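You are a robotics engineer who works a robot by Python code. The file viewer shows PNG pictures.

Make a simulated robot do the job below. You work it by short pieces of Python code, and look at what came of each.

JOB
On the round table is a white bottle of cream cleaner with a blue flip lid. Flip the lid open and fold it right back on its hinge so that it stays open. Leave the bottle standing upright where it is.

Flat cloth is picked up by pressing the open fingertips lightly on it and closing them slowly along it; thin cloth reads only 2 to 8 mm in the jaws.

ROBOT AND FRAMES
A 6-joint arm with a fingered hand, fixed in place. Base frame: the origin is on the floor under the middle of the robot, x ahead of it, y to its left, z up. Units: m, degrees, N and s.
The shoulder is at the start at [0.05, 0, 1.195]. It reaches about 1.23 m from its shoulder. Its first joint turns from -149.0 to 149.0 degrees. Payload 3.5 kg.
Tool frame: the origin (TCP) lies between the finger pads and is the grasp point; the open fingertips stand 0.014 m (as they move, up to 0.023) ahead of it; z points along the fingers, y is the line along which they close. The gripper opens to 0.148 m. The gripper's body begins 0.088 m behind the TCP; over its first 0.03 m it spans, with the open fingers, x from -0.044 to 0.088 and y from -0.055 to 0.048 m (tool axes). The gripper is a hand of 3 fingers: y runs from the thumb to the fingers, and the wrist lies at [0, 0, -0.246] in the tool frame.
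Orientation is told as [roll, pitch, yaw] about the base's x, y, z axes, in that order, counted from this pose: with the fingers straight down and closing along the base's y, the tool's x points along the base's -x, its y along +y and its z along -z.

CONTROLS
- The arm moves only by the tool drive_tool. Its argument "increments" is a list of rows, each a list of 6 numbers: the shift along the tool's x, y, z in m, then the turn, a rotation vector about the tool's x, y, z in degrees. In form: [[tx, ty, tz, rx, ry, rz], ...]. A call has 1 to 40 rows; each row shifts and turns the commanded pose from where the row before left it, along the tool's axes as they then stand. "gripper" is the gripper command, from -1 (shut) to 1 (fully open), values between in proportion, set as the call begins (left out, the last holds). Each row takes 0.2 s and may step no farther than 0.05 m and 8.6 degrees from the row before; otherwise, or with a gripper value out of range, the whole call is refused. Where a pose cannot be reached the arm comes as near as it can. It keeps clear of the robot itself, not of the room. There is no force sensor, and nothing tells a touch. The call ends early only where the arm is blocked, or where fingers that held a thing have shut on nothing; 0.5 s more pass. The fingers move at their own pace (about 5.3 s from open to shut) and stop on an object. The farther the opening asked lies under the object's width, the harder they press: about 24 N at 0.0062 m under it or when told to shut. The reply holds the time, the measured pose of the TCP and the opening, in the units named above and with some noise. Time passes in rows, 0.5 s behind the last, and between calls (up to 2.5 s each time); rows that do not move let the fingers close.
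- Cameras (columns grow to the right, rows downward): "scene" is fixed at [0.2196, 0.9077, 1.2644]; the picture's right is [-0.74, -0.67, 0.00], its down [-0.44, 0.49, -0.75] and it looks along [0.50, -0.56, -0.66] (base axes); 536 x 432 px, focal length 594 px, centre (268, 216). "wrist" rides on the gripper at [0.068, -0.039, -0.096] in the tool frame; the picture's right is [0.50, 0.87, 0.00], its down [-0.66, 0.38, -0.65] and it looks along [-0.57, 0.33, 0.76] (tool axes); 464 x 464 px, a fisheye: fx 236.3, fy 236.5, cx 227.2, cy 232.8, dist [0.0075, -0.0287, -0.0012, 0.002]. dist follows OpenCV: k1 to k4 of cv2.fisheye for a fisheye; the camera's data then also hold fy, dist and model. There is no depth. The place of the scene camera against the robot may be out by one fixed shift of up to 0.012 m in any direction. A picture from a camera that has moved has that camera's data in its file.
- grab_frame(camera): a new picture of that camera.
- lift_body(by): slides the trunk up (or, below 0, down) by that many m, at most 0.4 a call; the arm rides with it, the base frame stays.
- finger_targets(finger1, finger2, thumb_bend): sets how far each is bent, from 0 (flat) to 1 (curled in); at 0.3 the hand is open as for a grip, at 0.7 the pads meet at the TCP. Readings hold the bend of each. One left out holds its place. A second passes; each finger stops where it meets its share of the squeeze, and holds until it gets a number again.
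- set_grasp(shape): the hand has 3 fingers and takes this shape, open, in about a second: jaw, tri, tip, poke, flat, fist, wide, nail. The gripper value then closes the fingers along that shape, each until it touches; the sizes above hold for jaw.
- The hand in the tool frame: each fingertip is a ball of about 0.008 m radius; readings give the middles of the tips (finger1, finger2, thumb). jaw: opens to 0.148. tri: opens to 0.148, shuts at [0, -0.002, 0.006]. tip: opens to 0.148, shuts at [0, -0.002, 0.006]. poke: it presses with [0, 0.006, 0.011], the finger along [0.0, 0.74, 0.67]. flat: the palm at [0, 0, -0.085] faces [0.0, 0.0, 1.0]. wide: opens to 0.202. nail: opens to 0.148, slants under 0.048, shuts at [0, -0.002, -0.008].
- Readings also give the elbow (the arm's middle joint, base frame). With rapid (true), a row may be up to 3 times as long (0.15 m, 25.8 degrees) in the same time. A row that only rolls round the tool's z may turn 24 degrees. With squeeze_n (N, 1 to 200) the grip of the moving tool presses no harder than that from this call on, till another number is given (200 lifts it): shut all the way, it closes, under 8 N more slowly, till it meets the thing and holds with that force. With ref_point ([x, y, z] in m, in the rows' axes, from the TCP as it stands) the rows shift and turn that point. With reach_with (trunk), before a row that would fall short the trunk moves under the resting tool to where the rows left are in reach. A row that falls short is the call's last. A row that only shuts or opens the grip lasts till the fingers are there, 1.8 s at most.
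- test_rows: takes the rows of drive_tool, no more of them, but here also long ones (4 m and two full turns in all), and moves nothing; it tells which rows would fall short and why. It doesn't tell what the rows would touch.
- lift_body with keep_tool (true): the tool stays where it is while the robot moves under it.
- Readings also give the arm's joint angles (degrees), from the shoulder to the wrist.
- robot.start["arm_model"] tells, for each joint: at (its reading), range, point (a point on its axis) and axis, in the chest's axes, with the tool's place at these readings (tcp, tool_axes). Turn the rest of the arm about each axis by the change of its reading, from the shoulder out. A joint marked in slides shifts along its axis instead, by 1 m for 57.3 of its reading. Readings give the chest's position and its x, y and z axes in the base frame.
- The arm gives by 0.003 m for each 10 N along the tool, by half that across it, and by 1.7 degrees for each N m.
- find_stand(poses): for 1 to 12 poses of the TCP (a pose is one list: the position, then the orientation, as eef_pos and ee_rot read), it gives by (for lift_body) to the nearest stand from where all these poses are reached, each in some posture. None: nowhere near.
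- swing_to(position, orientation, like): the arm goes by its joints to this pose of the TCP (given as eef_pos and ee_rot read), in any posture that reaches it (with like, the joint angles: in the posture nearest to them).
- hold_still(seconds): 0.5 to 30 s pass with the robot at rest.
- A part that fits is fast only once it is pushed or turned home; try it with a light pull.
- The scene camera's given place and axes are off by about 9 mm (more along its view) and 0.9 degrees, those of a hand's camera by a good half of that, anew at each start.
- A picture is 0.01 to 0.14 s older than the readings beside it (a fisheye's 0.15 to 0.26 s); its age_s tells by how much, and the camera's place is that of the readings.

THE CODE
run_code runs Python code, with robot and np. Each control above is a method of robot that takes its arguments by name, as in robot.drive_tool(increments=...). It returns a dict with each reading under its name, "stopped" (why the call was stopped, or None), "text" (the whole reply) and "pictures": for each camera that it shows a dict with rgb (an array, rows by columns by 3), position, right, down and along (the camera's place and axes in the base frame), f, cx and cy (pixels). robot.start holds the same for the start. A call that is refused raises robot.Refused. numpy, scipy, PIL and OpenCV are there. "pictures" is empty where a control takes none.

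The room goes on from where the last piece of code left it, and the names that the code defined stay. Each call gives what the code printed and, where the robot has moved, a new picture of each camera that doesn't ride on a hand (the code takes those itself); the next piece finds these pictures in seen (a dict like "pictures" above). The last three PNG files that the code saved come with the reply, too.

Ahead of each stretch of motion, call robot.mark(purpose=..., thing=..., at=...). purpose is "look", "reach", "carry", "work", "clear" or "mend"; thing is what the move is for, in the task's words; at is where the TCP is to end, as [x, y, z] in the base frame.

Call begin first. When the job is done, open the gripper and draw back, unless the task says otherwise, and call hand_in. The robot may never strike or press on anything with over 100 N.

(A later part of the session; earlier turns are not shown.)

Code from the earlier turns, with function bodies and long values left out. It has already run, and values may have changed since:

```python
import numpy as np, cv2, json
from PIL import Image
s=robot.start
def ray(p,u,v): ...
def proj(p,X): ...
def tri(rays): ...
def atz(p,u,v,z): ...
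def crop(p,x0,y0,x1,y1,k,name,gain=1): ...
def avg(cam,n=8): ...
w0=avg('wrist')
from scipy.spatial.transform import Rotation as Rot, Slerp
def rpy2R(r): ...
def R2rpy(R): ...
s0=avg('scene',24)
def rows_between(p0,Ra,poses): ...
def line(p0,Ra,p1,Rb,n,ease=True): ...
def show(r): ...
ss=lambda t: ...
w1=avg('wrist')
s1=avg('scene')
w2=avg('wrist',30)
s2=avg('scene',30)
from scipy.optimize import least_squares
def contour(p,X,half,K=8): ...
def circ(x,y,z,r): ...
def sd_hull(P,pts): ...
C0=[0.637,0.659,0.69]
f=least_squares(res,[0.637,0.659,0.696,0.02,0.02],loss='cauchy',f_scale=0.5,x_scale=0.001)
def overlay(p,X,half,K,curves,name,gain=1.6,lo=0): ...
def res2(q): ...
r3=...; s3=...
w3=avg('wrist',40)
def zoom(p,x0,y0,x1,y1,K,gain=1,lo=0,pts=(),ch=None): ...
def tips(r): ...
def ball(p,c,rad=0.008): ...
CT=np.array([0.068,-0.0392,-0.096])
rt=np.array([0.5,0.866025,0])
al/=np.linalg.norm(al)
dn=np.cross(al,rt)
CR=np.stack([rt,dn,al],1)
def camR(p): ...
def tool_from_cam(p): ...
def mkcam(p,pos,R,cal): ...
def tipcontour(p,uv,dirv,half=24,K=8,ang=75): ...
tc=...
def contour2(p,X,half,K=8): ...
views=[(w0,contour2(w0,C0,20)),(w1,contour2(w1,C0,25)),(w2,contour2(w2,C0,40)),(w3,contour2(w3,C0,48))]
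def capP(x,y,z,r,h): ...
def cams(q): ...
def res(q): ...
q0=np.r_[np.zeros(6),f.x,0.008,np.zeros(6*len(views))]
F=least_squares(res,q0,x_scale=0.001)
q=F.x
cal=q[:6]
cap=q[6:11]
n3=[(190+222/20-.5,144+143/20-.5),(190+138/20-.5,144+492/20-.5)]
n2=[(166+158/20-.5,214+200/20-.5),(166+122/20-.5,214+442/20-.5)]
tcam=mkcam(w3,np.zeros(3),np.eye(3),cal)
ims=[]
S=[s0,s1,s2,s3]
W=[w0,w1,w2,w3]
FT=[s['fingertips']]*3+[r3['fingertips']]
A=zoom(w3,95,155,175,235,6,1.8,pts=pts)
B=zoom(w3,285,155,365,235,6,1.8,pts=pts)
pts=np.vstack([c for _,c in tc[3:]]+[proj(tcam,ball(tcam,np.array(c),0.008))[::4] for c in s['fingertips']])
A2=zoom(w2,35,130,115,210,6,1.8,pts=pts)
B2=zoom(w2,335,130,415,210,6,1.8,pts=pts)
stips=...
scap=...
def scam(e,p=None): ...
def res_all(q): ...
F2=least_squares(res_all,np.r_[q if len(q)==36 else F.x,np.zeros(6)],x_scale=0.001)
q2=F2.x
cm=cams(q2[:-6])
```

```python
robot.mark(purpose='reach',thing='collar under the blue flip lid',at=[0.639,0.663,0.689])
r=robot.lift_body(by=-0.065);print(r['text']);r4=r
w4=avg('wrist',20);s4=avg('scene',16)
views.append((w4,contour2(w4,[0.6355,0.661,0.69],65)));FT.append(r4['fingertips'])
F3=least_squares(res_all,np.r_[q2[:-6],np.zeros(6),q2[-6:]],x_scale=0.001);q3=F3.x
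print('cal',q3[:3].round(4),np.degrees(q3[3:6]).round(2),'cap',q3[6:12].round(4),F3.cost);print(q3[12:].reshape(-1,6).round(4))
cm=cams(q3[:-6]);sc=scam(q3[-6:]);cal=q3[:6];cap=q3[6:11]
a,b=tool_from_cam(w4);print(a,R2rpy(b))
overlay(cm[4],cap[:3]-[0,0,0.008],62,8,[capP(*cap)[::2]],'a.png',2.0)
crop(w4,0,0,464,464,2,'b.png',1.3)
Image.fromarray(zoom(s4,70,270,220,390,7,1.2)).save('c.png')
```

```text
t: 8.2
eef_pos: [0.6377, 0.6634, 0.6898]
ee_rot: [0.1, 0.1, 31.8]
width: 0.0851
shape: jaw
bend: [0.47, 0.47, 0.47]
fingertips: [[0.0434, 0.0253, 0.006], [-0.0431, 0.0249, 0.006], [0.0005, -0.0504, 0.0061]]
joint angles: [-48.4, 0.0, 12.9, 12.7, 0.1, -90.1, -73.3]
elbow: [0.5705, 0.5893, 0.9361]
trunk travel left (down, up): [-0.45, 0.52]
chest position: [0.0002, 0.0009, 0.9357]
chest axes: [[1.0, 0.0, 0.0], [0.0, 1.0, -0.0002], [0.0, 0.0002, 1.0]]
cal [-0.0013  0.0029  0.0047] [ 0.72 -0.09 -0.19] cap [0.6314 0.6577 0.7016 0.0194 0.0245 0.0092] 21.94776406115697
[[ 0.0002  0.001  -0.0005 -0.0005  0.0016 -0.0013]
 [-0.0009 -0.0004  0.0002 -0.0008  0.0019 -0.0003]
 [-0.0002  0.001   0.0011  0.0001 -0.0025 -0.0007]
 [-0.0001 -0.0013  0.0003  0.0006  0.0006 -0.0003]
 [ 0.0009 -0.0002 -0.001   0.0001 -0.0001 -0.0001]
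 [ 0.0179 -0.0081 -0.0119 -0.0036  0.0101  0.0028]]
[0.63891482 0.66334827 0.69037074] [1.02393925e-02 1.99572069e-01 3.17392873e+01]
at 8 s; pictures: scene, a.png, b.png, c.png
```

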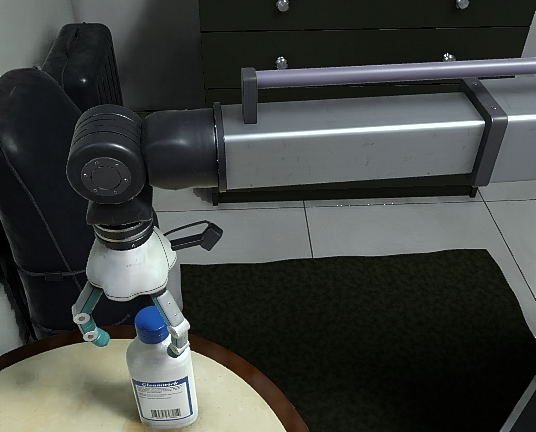

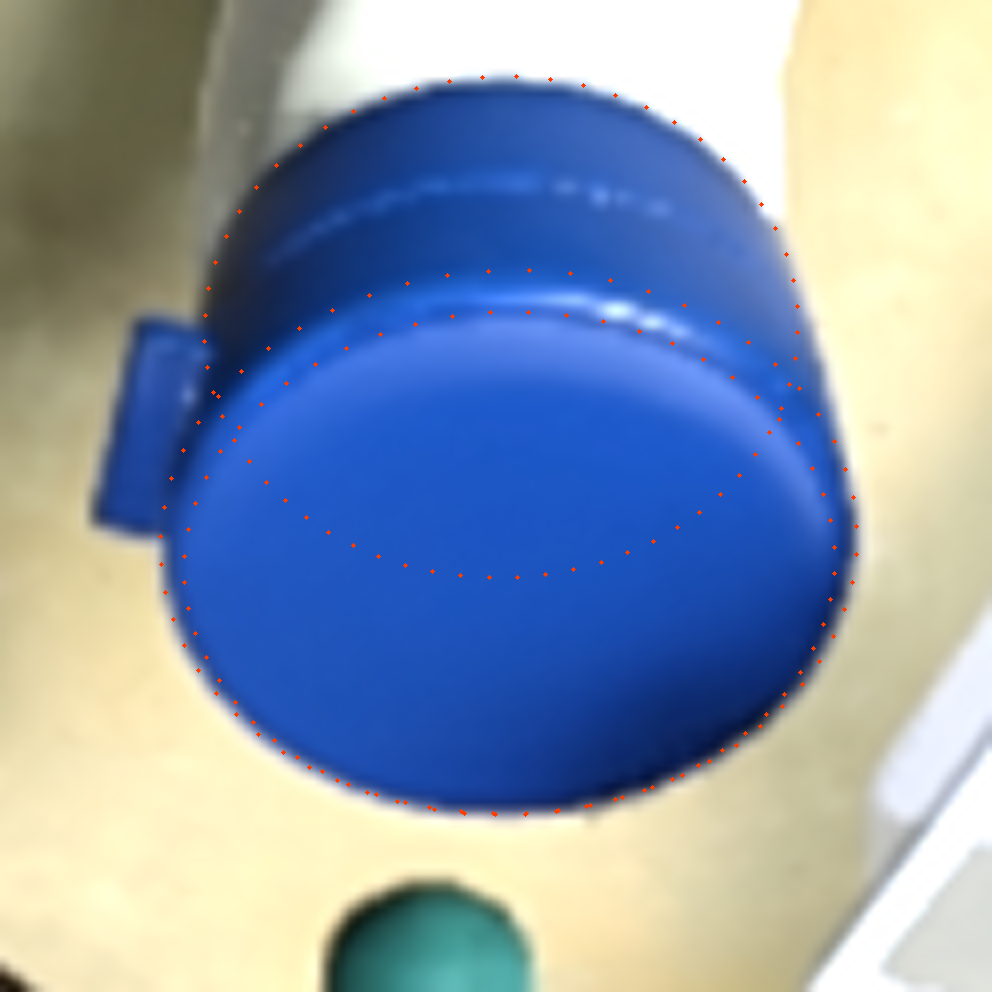

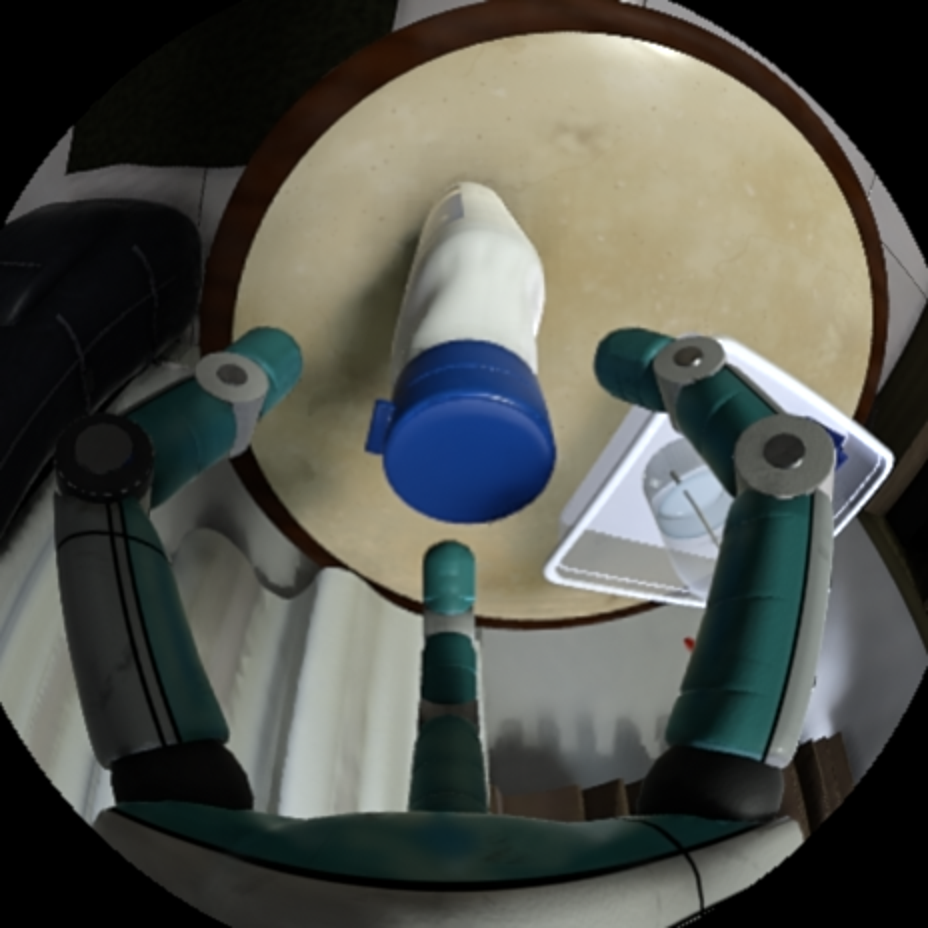

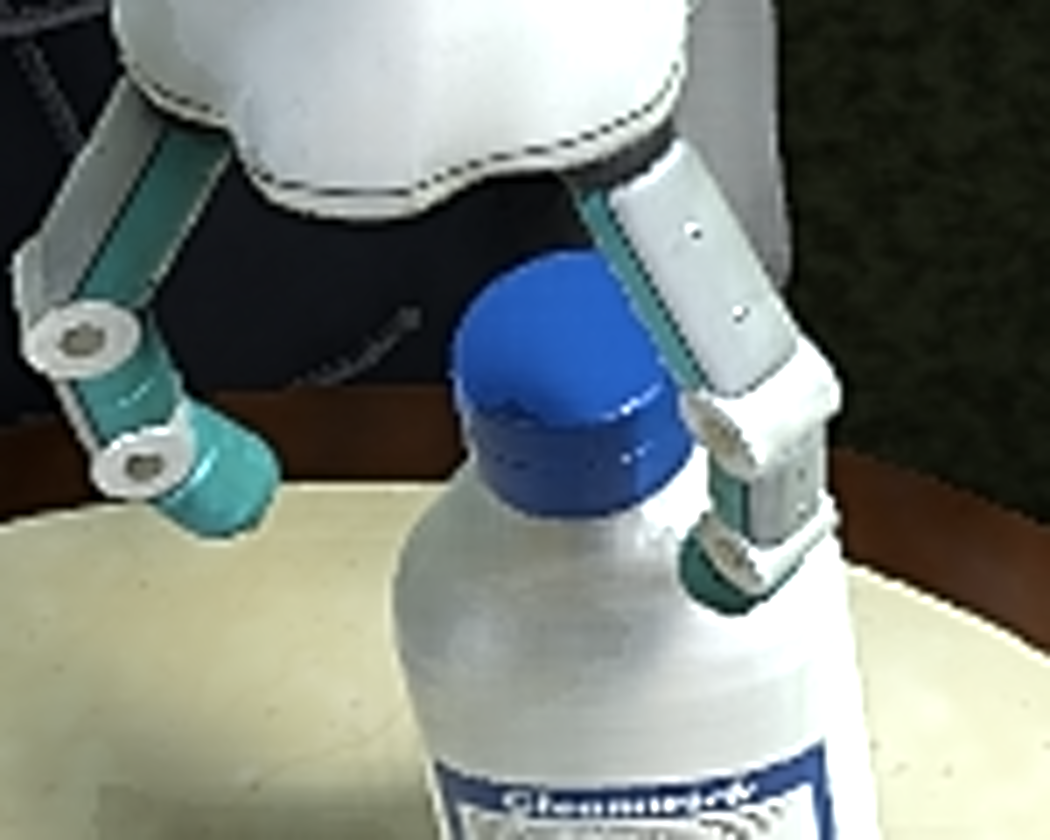

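```python
tc[0]=(r4['fingertips'][0],tipcontour(w4,(313,180),(-1,-.35)));tc[1]=(r4['fingertips'][1],tipcontour(w4,(224.5,282),(0,-1)));tc[2]=(r4['fingertips'][2],tipcontour(w4,(135,179),(.8,-.7)))
def capP(x,y,z,r,h): return np.vstack([circ(x,y,z,r-0.002),circ(x,y,z-0.0006,r-0.0006),circ(x,y,z-0.002,r),circ(x,y,z-h,r)])
stips=stips[:8]+[(4,0,(70+738/7-.5,270+555/7-.5)),(4,1,(70+226/7-.5,270+483/7-.5))]
c4=proj(cm[4],cap[:3]-[0,0,0.008])[0].astype(int)-62
n4=[np.array([138,322])/8-.5+c4,np.array([92,523])/8-.5+c4]
seam4=np.array([(280,256),(335,220),(385,200),(440,187),(520,182),(565,186),(600,194),(660,208)])/8-.5+c4
def tabC(cap,t):
    az,ro,hw,dz=t[:4];d=np.array([np.cos(az),np.sin(az),0]);n=np.array([-d[1],d[0],0])
    return np.array([cap[:3]+ro*d+sg*hw*n-[0,0,dz] for sg in (-1,1)])
def res_t(qq):
    q=qq[:-5];t=qq[-5:];cm=cams(q[:-6]);T=tabC(q[6:11],t)
    return np.concatenate([res_all(q),(proj(cm[4],T)-n4).ravel(),(proj(cm[3],T)-n3).ravel(),(proj(cm[2],T)-n2).ravel(),sd_hull(proj(cm[4],circ(q[6],q[7],q[8]-t[4],q[9])),seam4)])
F4=least_squares(res_t,np.r_[q3,np.radians(-43.5),0.0235,0.007,0.006,0.011],x_scale=0.001);q4=F4.x[:-5];tb=F4.x[-5:]
print('cal',q4[:3].round(4),np.degrees(q4[3:6]).round(2),'cap',q4[6:12].round(4),F4.cost);print(q4[12:].reshape(-1,6).round(4));print(np.degrees(tb[0]),tb[1:].round(4))
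cm=cams(q4[:-6]);sc=scam(q4[-6:]);cal=q4[:6];cap=q4[6:11]
print('tcp now',tool_from_cam(w4)[0]+q4[36:39])
overlay(cm[4],cap[:3]-[0,0,0.008],62,8,[capP(*cap)[::2],tabC(cap,tb),circ(cap[0],cap[1],cap[2]-tb[4],cap[3])[::2]],'a.png',2.0)
```

```text
cal [-0.0022  0.003   0.0043] [ 0.88 -0.02 -0.14] cap [0.6315 0.6577 0.7015 0.0195 0.0238 0.0086] 24.027177579815813
[[ 0.0004  0.0011 -0.0004 -0.001   0.0008 -0.0012]
 [-0.0008 -0.0003  0.0002 -0.0007  0.0014 -0.0003]
 [-0.0001  0.001   0.0015  0.0003 -0.0028 -0.0007]
 [-0.0003 -0.0014  0.      0.0003  0.0008  0.    ]
 [ 0.0006 -0.0003 -0.0012  0.0001 -0.0002 -0.0004]
 [ 0.0183 -0.0081 -0.0123 -0.0032  0.0103  0.0026]]
-43.942785849761044 [0.023  0.007  0.0066 0.0103]
tcp now [0.6395418  0.66304509 0.6891464 ]
at 8 s; pictures: a.png
```

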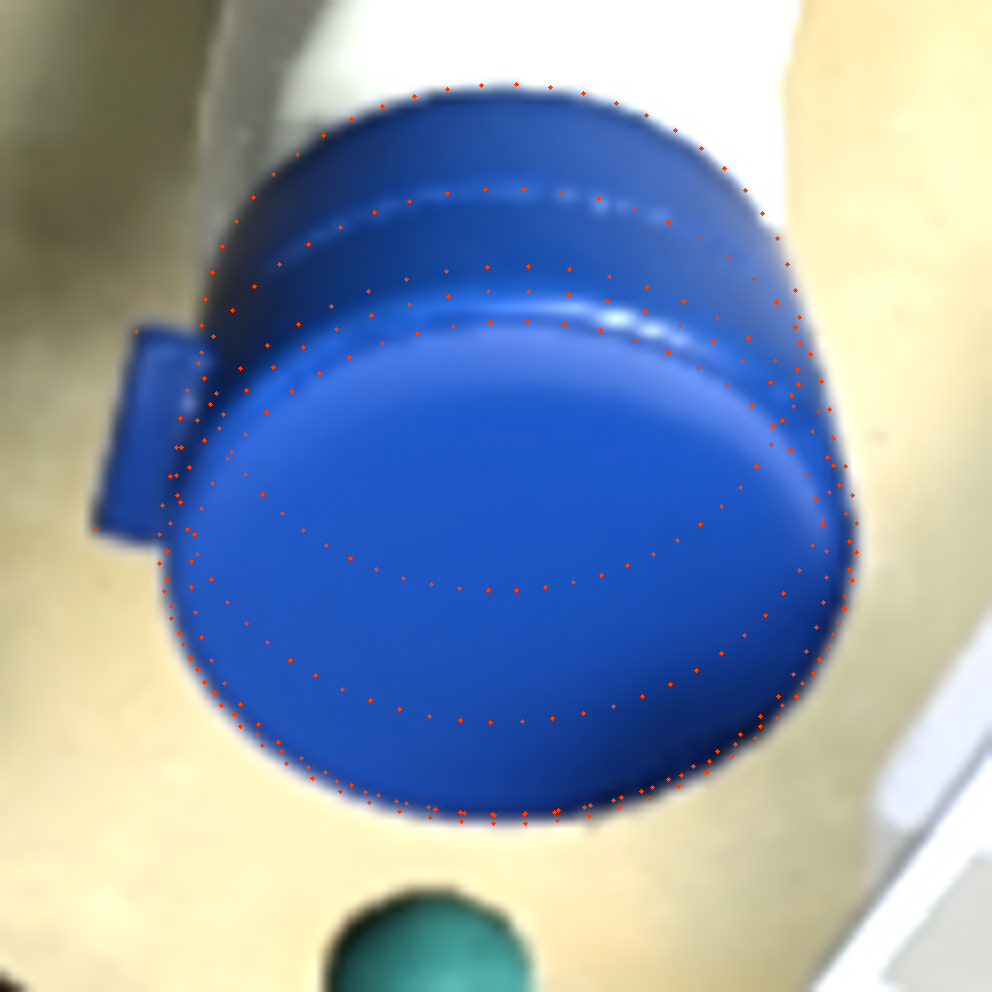

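```python
AZ=np.degrees(tb[0]);PSI=AZ+90
U=-np.array([np.cos(tb[0]),np.sin(tb[0]),0]);Z=np.array([0,0,1.]);V=np.cross(U,Z)
C=cap[:3].copy()
def Rt(theta): # wrist leans toward +U (hinge side) for theta>0
    return Rot.from_rotvec(np.radians(theta)*np.cross(Z,U)).as_matrix()@rpy2R([0,0,PSI])
WR=np.array([0,0,-0.2455])
def pose_at(pt,u,v,theta,zw):
    R=Rt(theta);p=C+u*U+v*V-R@np.array(pt);p[2]=zw-(R@WR)[2];return p,R
def uvz(X): 
    d=np.atleast_2d(X)-C;return np.stack([d@U,d@V,d[:,2]],1)
pc=tool_from_cam(w4)[0]+q4[36:39];Rc=tool_from_cam(w4)[1]
zw=(pc+Rc@WR)[2];print(zw,uvz(pc),uvz(C+Rt(10)@WR))
PIN=np.array([0,0.015,0.006])
p1,R1=pose_at(PIN,0.0093,0,6,zw)
poses=[(np.r_[p[:2],zw-(R@WR)[2]],R) for p,R in line(pc,Rc,p1,R1,6)]
rows=rows_between(pc,Rc,poses)
def tipsr(r1,r2,rt): return np.array([[.866*r1,.5*r1,.006],[-.866*r2,.5*r2,.006],[0,-rt,.006]])
print(uvz(p1+tipsr(.03,.03,.022)@R1.T).round(4))
t=robot.test_rows(increments=rows)['text'];print(t)
if t.startswith('every'):
    robot.mark(purpose='reach',thing='collar and thumb tab of the blue flip lid',at=p1.tolist())
    r=robot.drive_tool(increments=rows,gripper=-0.1);print(r['text']);r5=r
    pc,Rc=p1,R1
```

```text
0.9346448637507127 [[-0.00211478  0.00941664 -0.01239121]] [[4.26306276e-02 3.51373200e-17 2.41770303e-01]]
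[[ 0.0093 -0.026  -0.0186]
 [ 0.0093  0.026  -0.0186]
 [-0.0275 -0.     -0.0147]]
every row is in reach
fingertips at the last pose, as now bent (base frame): [[0.586, 0.64, 0.682], [0.646, 0.702, 0.682], [0.67, 0.618, 0.69]]
t: 9.7
eef_pos: [0.6336, 0.6531, 0.6904]
ee_rot: [-5.8, -0.2, 46.2]
width: 0.0657
shape: jaw
bend: [0.52, 0.52, 0.52]
fingertips: [[0.0356, 0.0207, 0.0061], [-0.0351, 0.02, 0.0059], [-0.0006, -0.041, 0.0061]]
joint angles: [-49.9, 0.0, 12.6, 12.4, -5.9, -90.2, -86.2]
elbow: [0.5504, 0.5978, 0.9343]
joints allow a turn about the tool's z of: [250.0, -80.0]
trunk travel left (down, up): [-0.45, 0.52]
chest position: [0.0002, 0.0009, 0.9359]
chest axes: [[1.0, 0.0, 0.0], [0.0, 1.0, -0.0002], [0.0, 0.0002, 1.0]]
at 10 s; pictures: scene
```

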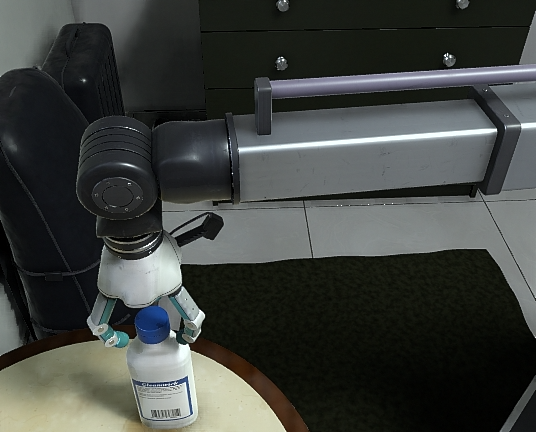

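```python
def look(n=12):
    w=avg('wrist',n);sp=avg('scene',n);pos,R=tool_from_cam(w)
    return w,sp,pos,R
w5,s5,pos,R=look()
print(pos,pc,R2rpy(R),R2rpy(Rc))
c5=mkcam(w5,pos,R,cal)
ct=contour2(c5,C-[0,0,0.008],65)
g=least_squares(lambda d:sd_hull(proj(c5,capP(*cap)+d),ct),np.zeros(3),loss='cauchy',f_scale=.4,x_scale=.001);print('cap shift',g.x)
print('tips',uvz(pos-g.x+np.array(r5['fingertips'])@R.T).round(4))
print('closed',uvz(pos-g.x+tipsr(.03,.03,.022)@R.T).round(4))
overlay(c5,C-[0,0,0.012],110,5,[capP(*cap)[::4]+g.x,tabC(cap,tb)+g.x]+[ball(c5,c)[::6] for c in pos+np.array(r5['fingertips'])@R.T],'a.png',1.8)
Image.fromarray(zoom(s5,70,270,220,390,7,1.2)).save('c.png')
```

```text
[0.63555604 0.6543208  0.69267566] [0.63507794 0.65426912 0.69048974] [-5.95390087 -0.10436431 46.01897651] [-6.00000000e+00  1.27222187e-14  4.60572142e+01]
cap shift [0.00015615 0.00090489 0.00083436]
tips [[ 0.0142 -0.036  -0.018 ]
 [ 0.0134  0.0347 -0.0176]
 [-0.0472  0.0002 -0.0115]]
closed [[ 0.0085 -0.0263 -0.0173]
 [ 0.0085  0.0256 -0.0172]
 [-0.0283 -0.0004 -0.0134]]
at 10 s; pictures: a.png, c.png
```

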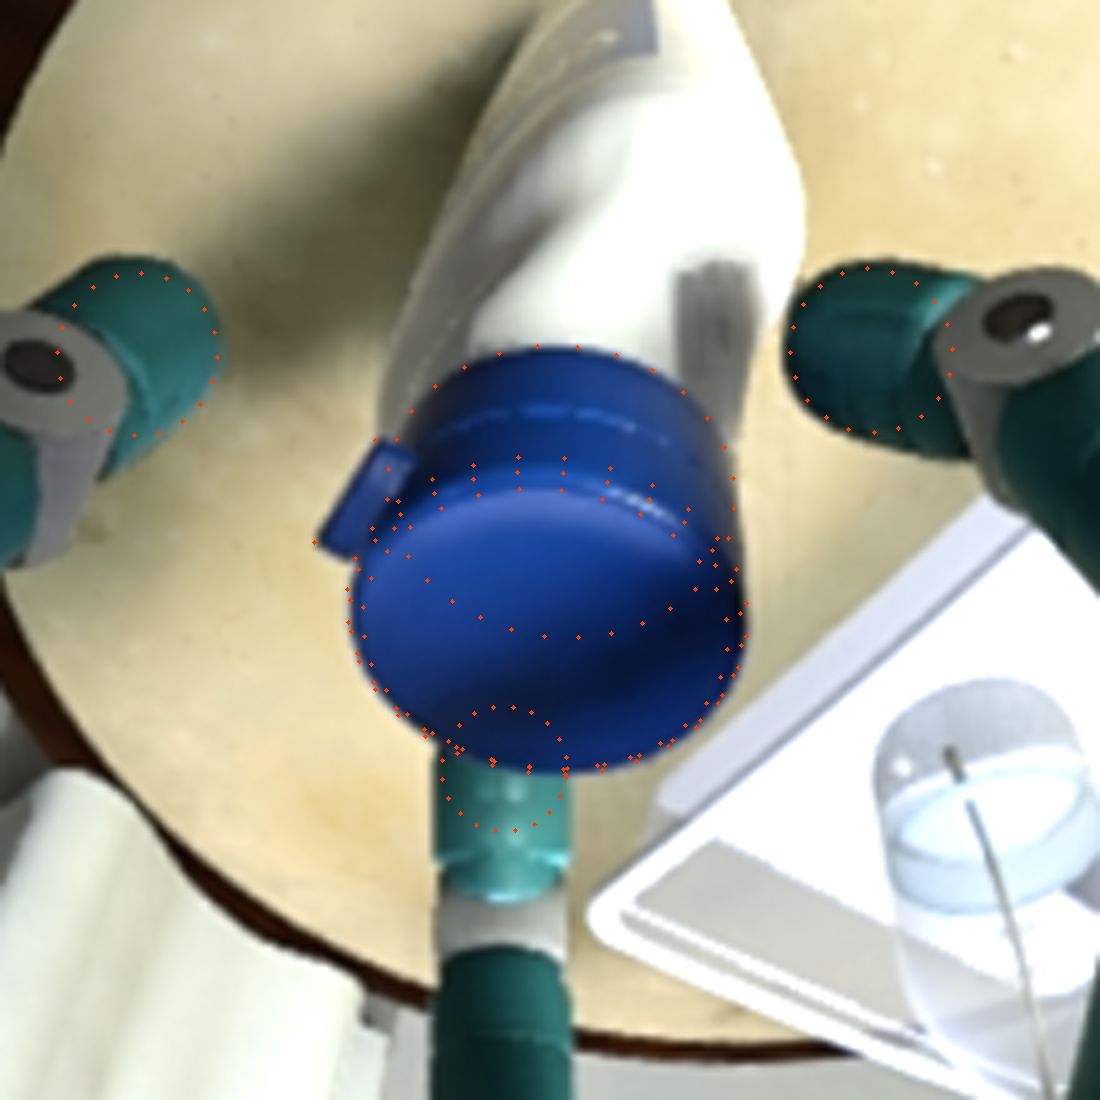

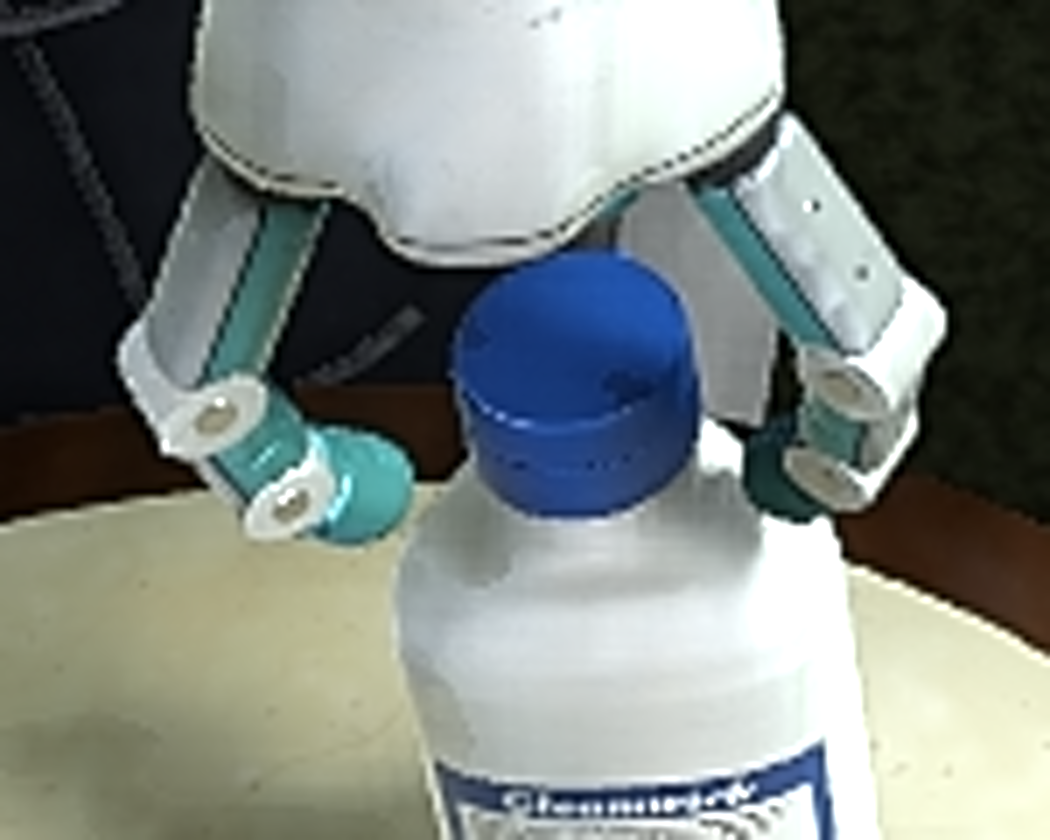

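```python
robot.mark(purpose='reach',thing='collar and thumb tab of the blue flip lid',at=pc.tolist())
r=robot.finger_targets(finger1=0.6,finger2=0.6,thumb_bend=0.622);print(r['text'])
def check(r,fit=True,half=110,K=5):
    w,sp,pos,R=look()
    c=mkcam(w,pos,R,cal);d=np.zeros(3)
    print('tcp',pos.round(4),R2rpy(R).round(2))
    if fit:
        ct=contour2(c,C-[0,0,0.008],65)
        d=least_squares(lambda d:sd_hull(proj(c,capP(*cap)+d),ct),np.zeros(3),loss='cauchy',f_scale=.4,x_scale=.001).x;print('cap shift',uvz(C+d).round(4))
    T=pos+np.array(r['fingertips'])@R.T
    print('tips',uvz(T-d).round(4))
    overlay(c,C-[0,0,0.012],half,K,[capP(*cap)[::6]+d,tabC(cap,tb)+d]+[ball(c,x)[::8] for x in T],'a.png',1.8)
    Image.fromarray(zoom(sp,70,270,230,432,6,1.2)).save('c.png')
    return c,sp,pos,R
c6,s6,pos,R=check(r)
```

```text
t: 11.4
eef_pos: [0.6337, 0.6532, 0.6899]
ee_rot: [-6.0, -0.1, 46.0]
width: 0.0285
shape: fingers
bend: [0.6, 0.6, 0.61]
fingertips: [[0.0246, 0.0131, 0.0067], [-0.0239, 0.0128, 0.0046], [0.0003, -0.0236, 0.0052]]
joint angles: [-49.9, 0.0, 12.6, 12.4, -5.9, -90.3, -86.1]
elbow: [0.5519, 0.593, 0.9378]
trunk travel left (down, up): [-0.45, 0.52]
chest position: [0.0004, 0.0011, 0.9358]
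chest axes: [[1.0, 0.0, -0.0003], [0.0, 1.0, -0.0005], [0.0003, 0.0005, 1.0]]
tcp [0.6357 0.6544 0.6922] [-5.930e+00 -3.000e-02  4.597e+01]
cap shift [[-0.0017  0.0013  0.0009]]
tips [[ 0.0088 -0.0253 -0.0182]
 [ 0.0086  0.0232 -0.0161]
 [-0.0276 -0.0011 -0.013 ]]
at 11 s; pictures: scene, a.png, c.png
```

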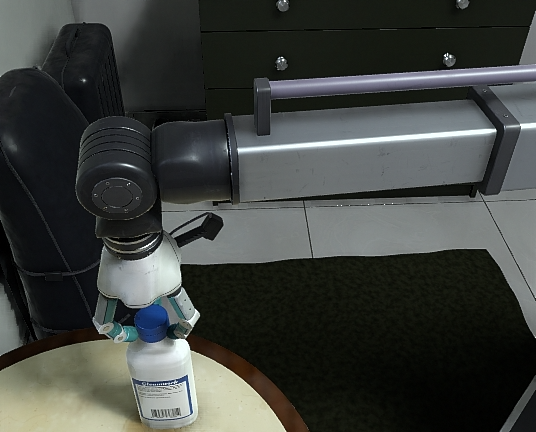

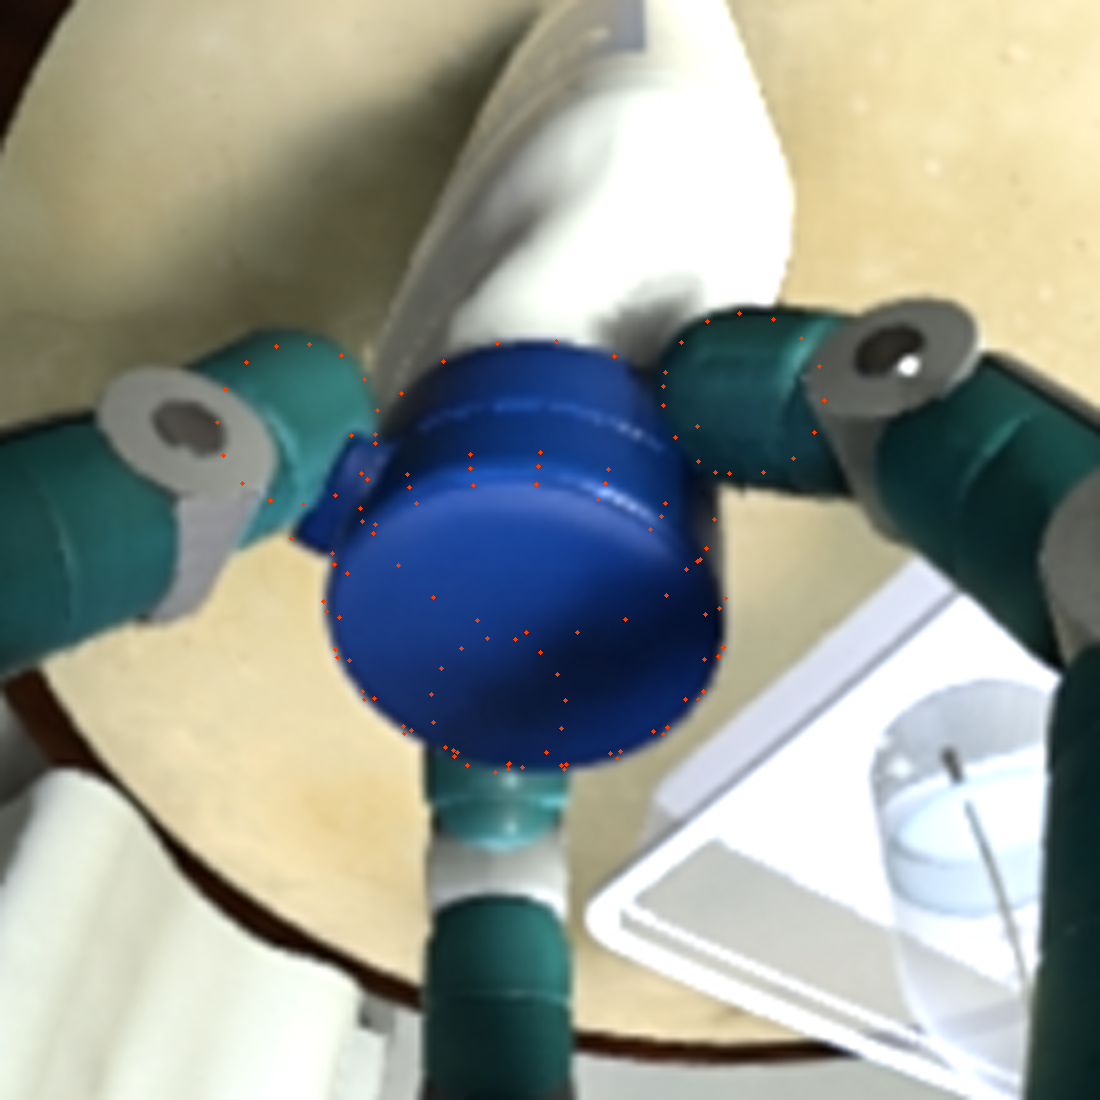

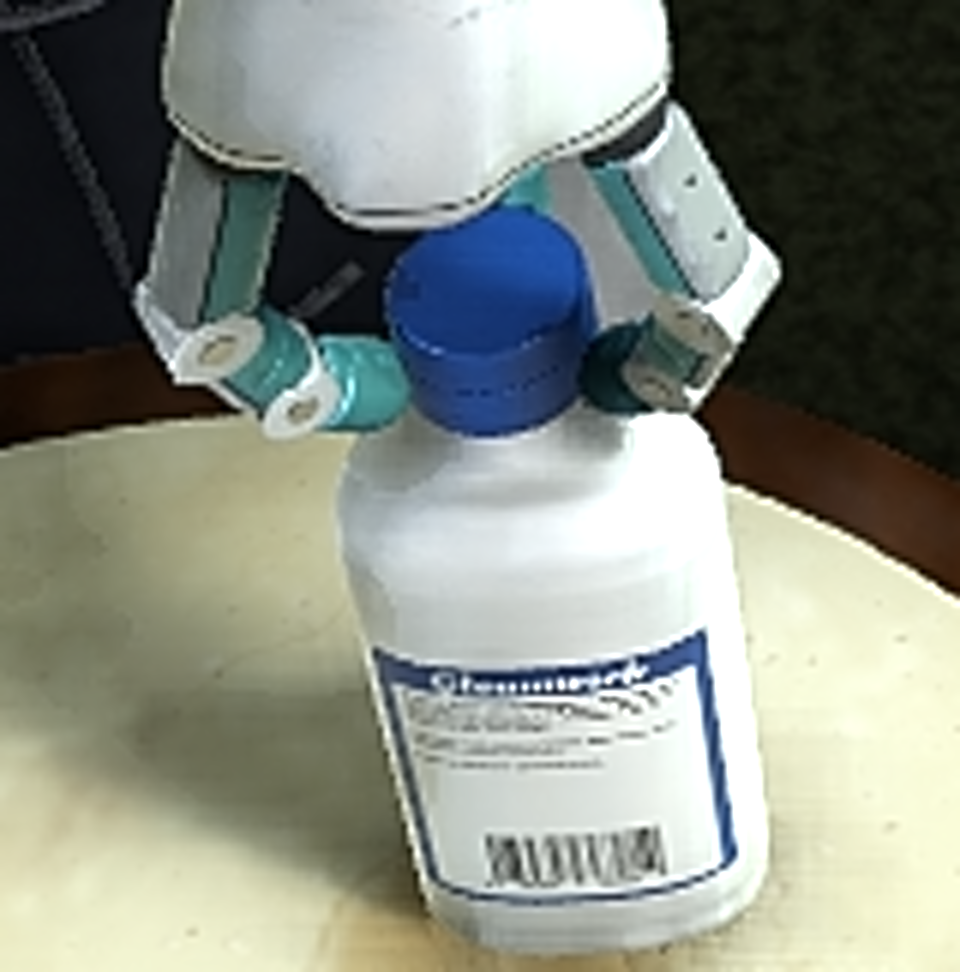

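```python
PIN=np.array([0,0.013,0.0057])
up,vp,_=uvz(pc+Rc@PIN)[0];print(up,vp)
dz=-0.004
poses=[pose_at(PIN,up+0.001*i/6,vp,t,zw+dz) for i,t in enumerate([7,8.5,10,11.5,13,14],1)]
robot.mark(purpose='work',thing='pry the blue flip lid open by its tab',at=poses[-1][0].tolist())
r=robot.lift_body(by=dz);show(r)
zw+=dz;pc=pc+[0,0,dz]
rows=rows_between(pc,Rc,poses)
r=robot.drive_tool(increments=rows);print(r['text'])
pc,Rc=poses[-1]
c7,s7,pos,R=check(r,fit=False)
```

```text
0.0073423147482438575 6.385973815356067e-17
{'stopped': None, 't': 12.2, 'eef_pos': [0.6326, 0.6558, 0.688], 'ee_rot': [-5.9, -0.2, 46.1], 'width': 0.0284, 'bend': [0.6, 0.59, 0.61], 'fingertips': [[0.0246, 0.0131, 0.0067], [-0.025, 0.0125, 0.0047], [-0.0001, -0.024, 0.006]], 'joint angles': [-49.9, 0.0, 12.6, 12.4, -5.8, -90.2, -86.1], 'chest position': [-0.0003, -0.0002, 0.9308]}
t: 13.9
eef_pos: [0.6317, 0.6551, 0.693]
ee_rot: [-14.1, -0.1, 46.1]
width: 0.0304
shape: fingers
bend: [0.58, 0.59, 0.62]
fingertips: [[0.0261, 0.0139, 0.0074], [-0.0242, 0.0139, 0.007], [-0.0001, -0.024, 0.006]]
joint angles: [-52.2, 0.0, 12.7, 12.5, -14.0, -91.5, -84.0]
elbow: [0.5262, 0.6181, 0.9327]
joints allow a turn about the tool's z of: [250.0, -80.0]
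trunk travel left (down, up): [-0.446, 0.524]
chest position: [-0.0002, -0.0002, 0.9308]
chest axes: [[1.0, -0.0001, 0.0002], [0.0001, 1.0, 0.0002], [-0.0002, -0.0002, 1.0]]
tcp [0.6337 0.6547 0.6937] [-1.41e+01  1.00e-02  4.61e+01]
tips [[ 0.008  -0.0267 -0.0184]
 [ 0.0081  0.0236 -0.018 ]
 [-0.0284 -0.0005 -0.0078]]
at 14 s; pictures: scene, a.png, c.png
```

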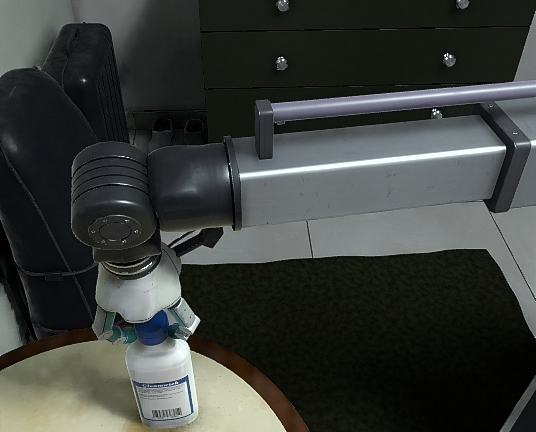

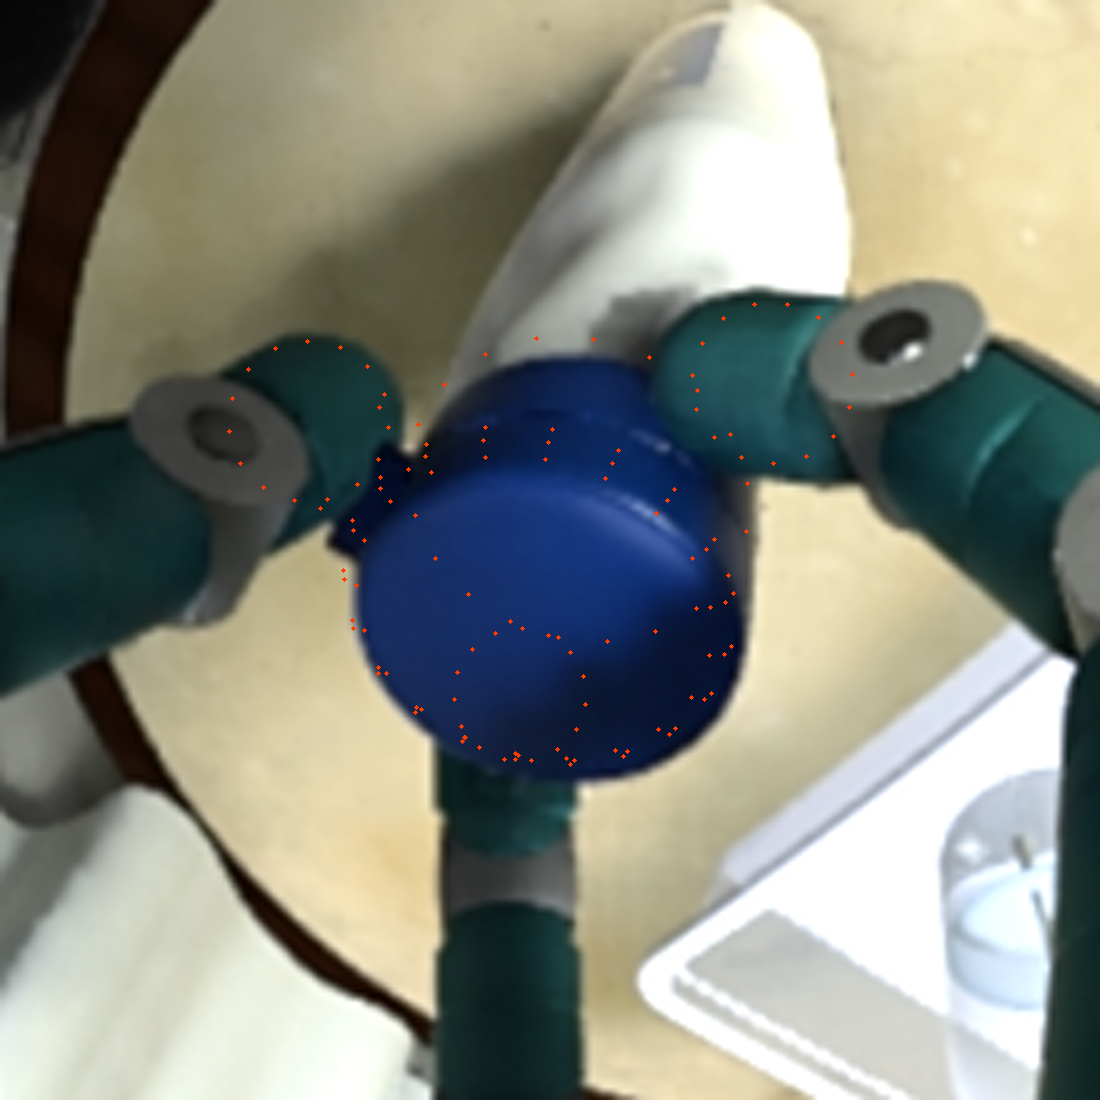

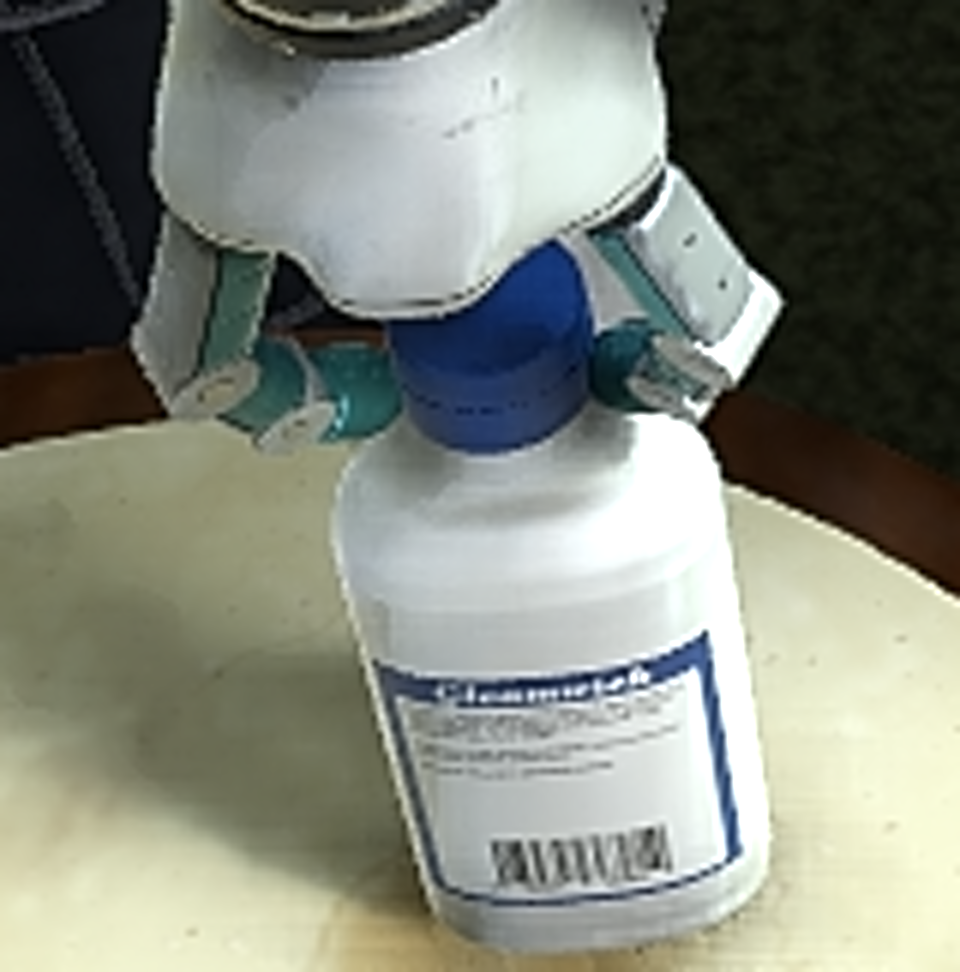

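```python
print(robot.test_rows(increments=[[0,0,0,0,0,0]]))
w7,s7,pos,R=look(24);c7=mkcam(w7,pos,R,cal);print(pos,R2rpy(R))
Image.fromarray(zoom(c7,160,170,310,290,8,2.6)).save('a.png')
Image.fromarray(zoom(c6,160,170,310,290,8,2.0)).save('b.png')
Image.fromarray(np.hstack([zoom(p,110,295,210,432,4,1.1) for p in (s5,s6,s7)])).save('c.png')
```

```text
{'stopped': None, 'text': 'every row is in reach\nfingertips at the last pose, as now bent (base frame): [[0.605, 0.645, 0.681], [0.641, 0.681, 0.681], [0.65, 0.638, 0.691]]', 'every row is in reach': '', 'fingertips at the last pose, as now bent (base frame)': [[0.605, 0.645, 0.681], [0.641, 0.681, 0.681], [0.65, 0.638, 0.691]], 'pictures': {}}
[0.63369724 0.65473012 0.69373107] [-1.41038992e+01  8.71564410e-03  4.61042991e+01]
at 14 s; pictures: scene, a.png, b.png, c.png
```

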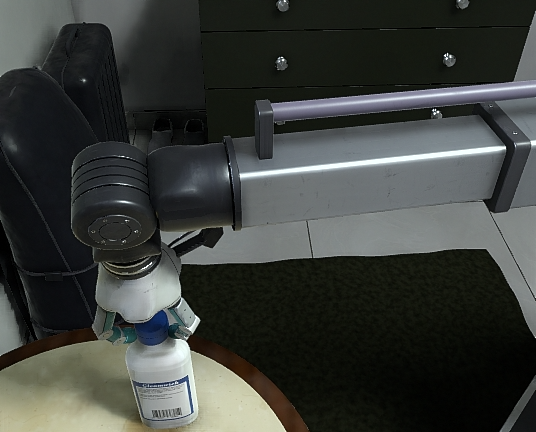

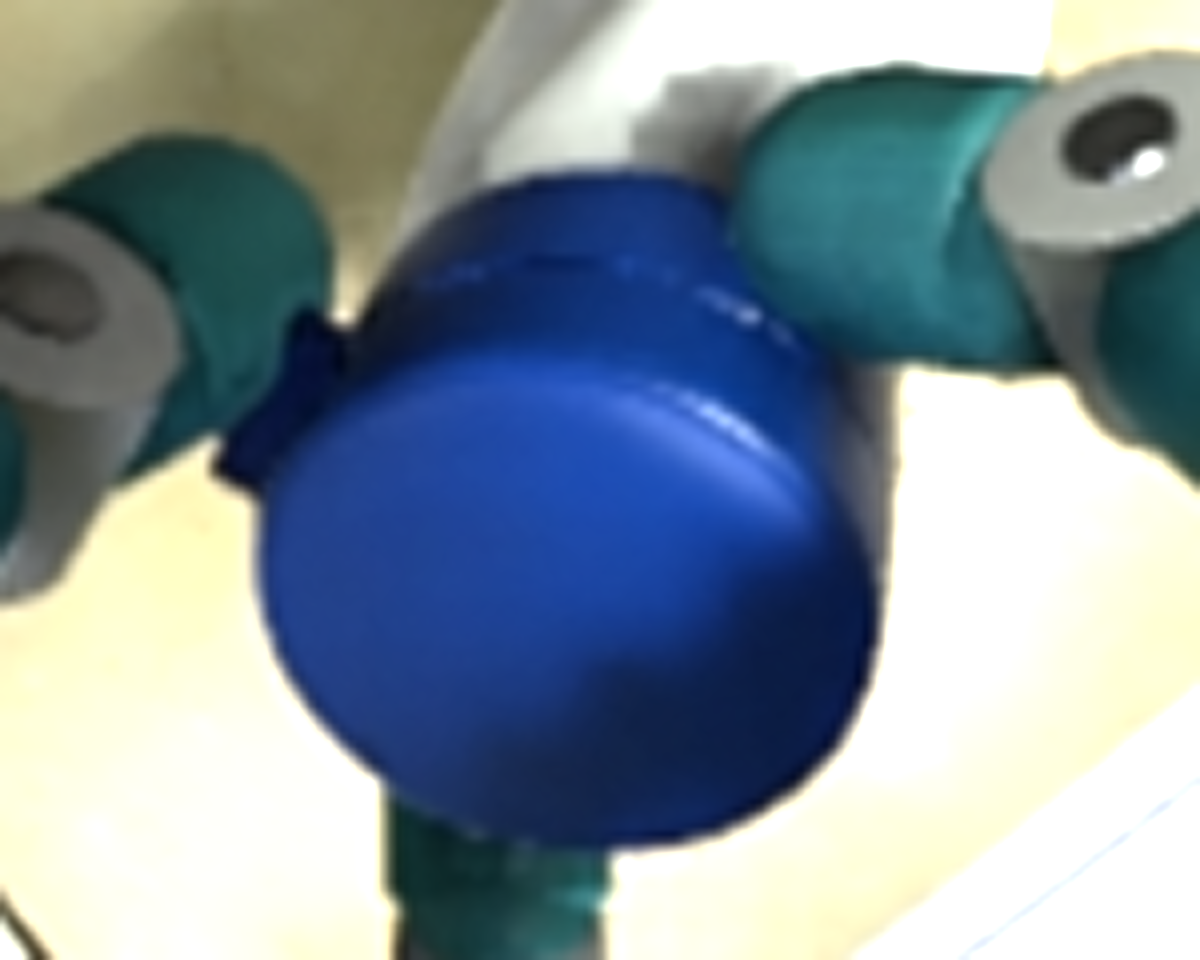

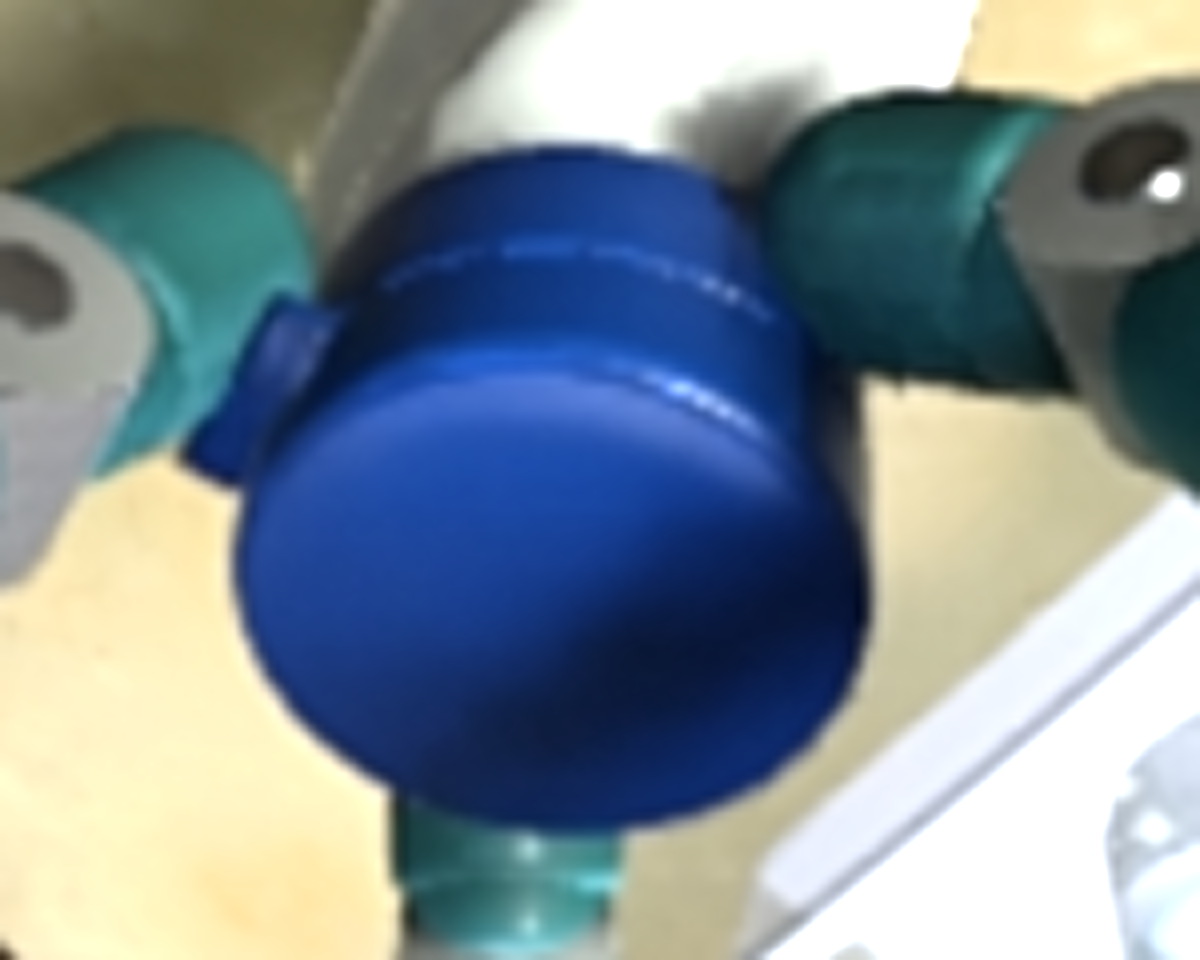

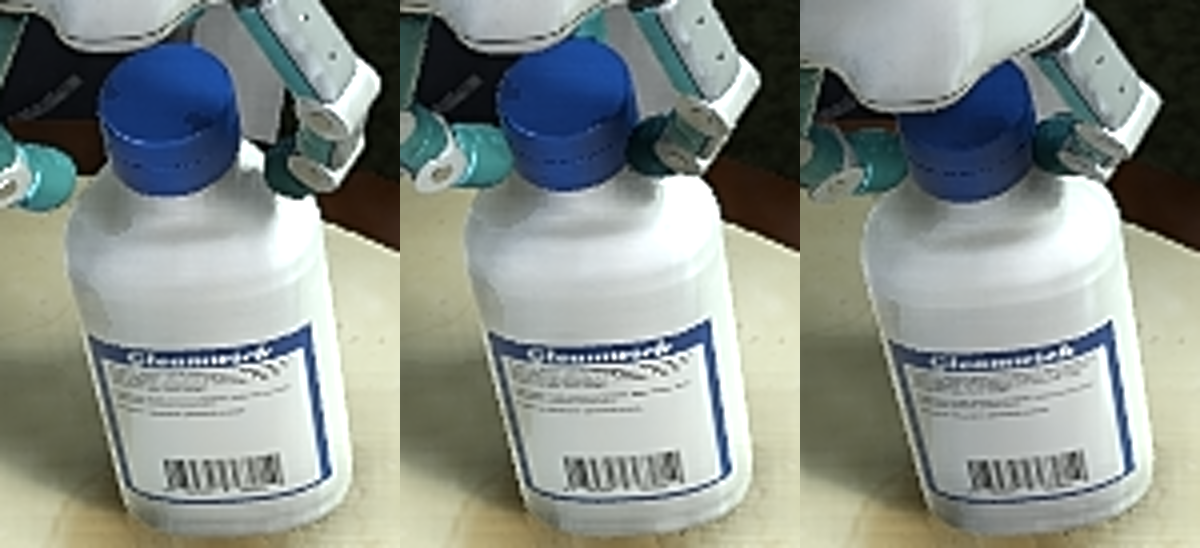

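```python
def z8(P): return np.array(P,float)/8-.5+[160,170]
HINGE=np.array([cap[3],0,-tb[4]])
def W_(P): P=np.atleast_2d(P);return C+np.outer(P[:,0],U)+np.outer(P[:,1],V)+np.outer(P[:,2],Z)
def rotuz(P,a,piv):
    P=np.atleast_2d(P)-piv;c,s_=np.cos(np.radians(a)),np.sin(np.radians(a))
    return np.stack([c*P[:,0]+s_*P[:,2],P[:,1],-s_*P[:,0]+c*P[:,2]],1)+piv
rc=cap[3]
LID=np.vstack([circ(0,0,0,rc-.002),circ(0,0,-.0006,rc-.0006),circ(0,0,-.002,rc),circ(0,0,-tb[4],rc)])
COL=np.vstack([circ(0,0,-tb[4],rc),circ(0,0,-cap[4],rc)])
TAB=np.array([[-tb[1],-tb[2],-tb[3]],[-tb[1],tb[2],-tb[3]]])
obs={6:(c6,z8([(280,295),(183,457)]),z8([(235,550),(255,660),(340,765),(450,815),(600,828),(750,785),(845,700),(870,590)]),z8([(380,225),(450,172),(560,146),(660,160),(710,188)]),z8([(400,277),(450,258),(530,247),(620,255),(715,287),(760,313)])),
     7:(c7,z8([(302,313),(213,468)]),z8([(257,550),(280,660),(350,755),(450,820),(620,848),(770,810),(855,720),(880,610)]),z8([(420,245),(500,190),(590,172),(680,178),(720,195)]),z8([(440,282),(470,270),(550,260),(630,265),(710,297),(750,316),(790,336)]))}
for k,(c,tabp,lidp,colp,seamp) in obs.items():
    def rs(x):
        d=x[:3];a=x[3]*1000
        return np.concatenate([(proj(c,W_(rotuz(TAB,a,HINGE)+d))-tabp).ravel(),sd_hull(proj(c,W_(rotuz(LID,a,HINGE)+d)),lidp),sd_hull(proj(c,W_(COL+d)),colp),sd_hull(proj(c,W_(COL[:120]+d)),seamp)])
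    g=least_squares(rs,np.zeros(4),x_scale=.001);print(k,(g.x*1000).round(2),g.fun.round(1))
# background check of the camera pose
for k,c in [(5,c5),(6,c6),(7,c7)]:
    xs=np.linspace(0.40,0.85,450);ys=np.linspace(0.50,0.95,450);G=np.array([[x,y,0.478] for y in ys for x in xs])
    m=proj(c,G).astype(np.float32).reshape(450,450,2);globals()['top%d'%k]=cv2.remap(c['rgb'].astype(np.float32),m[...,0],m[...,1],cv2.INTER_CUBIC)
Image.fromarray(np.clip(np.hstack([top5,top6,top7])*1.3,0,255).astype(np.uint8)).save('a.png')
Image.fromarray(np.hstack([zoom(c6,0,100,464,440,1,1.6),zoom(c7,0,100,464,440,1,1.9)])).resize((1856,680)).save('b.png')
```

```text
6 [-1.49  1.69  0.36 -0.37] [-0.4  0.2 -0.   0.4 -0.2  0.5  1.   0.3 -0.4 -0.3  0.5 -0.5 -1.4 -0.3
  0.2  0.1 -0.9  0.4  0.5  0.3  0.2  0.2  0.4]
7 [ 2.2   2.18 -1.72  4.18] [ 0.8 -0.3  0.1  0.1  0.2 -0.3 -0.4 -0.2 -0.4  0.4  0.1 -0.3 -0.1  0.2
  0.1  0.6  0.2 -0.3 -0.2 -0.5 -0.1 -0.6 -0.2  0.8]
at 14 s; pictures: a.png, b.png
```

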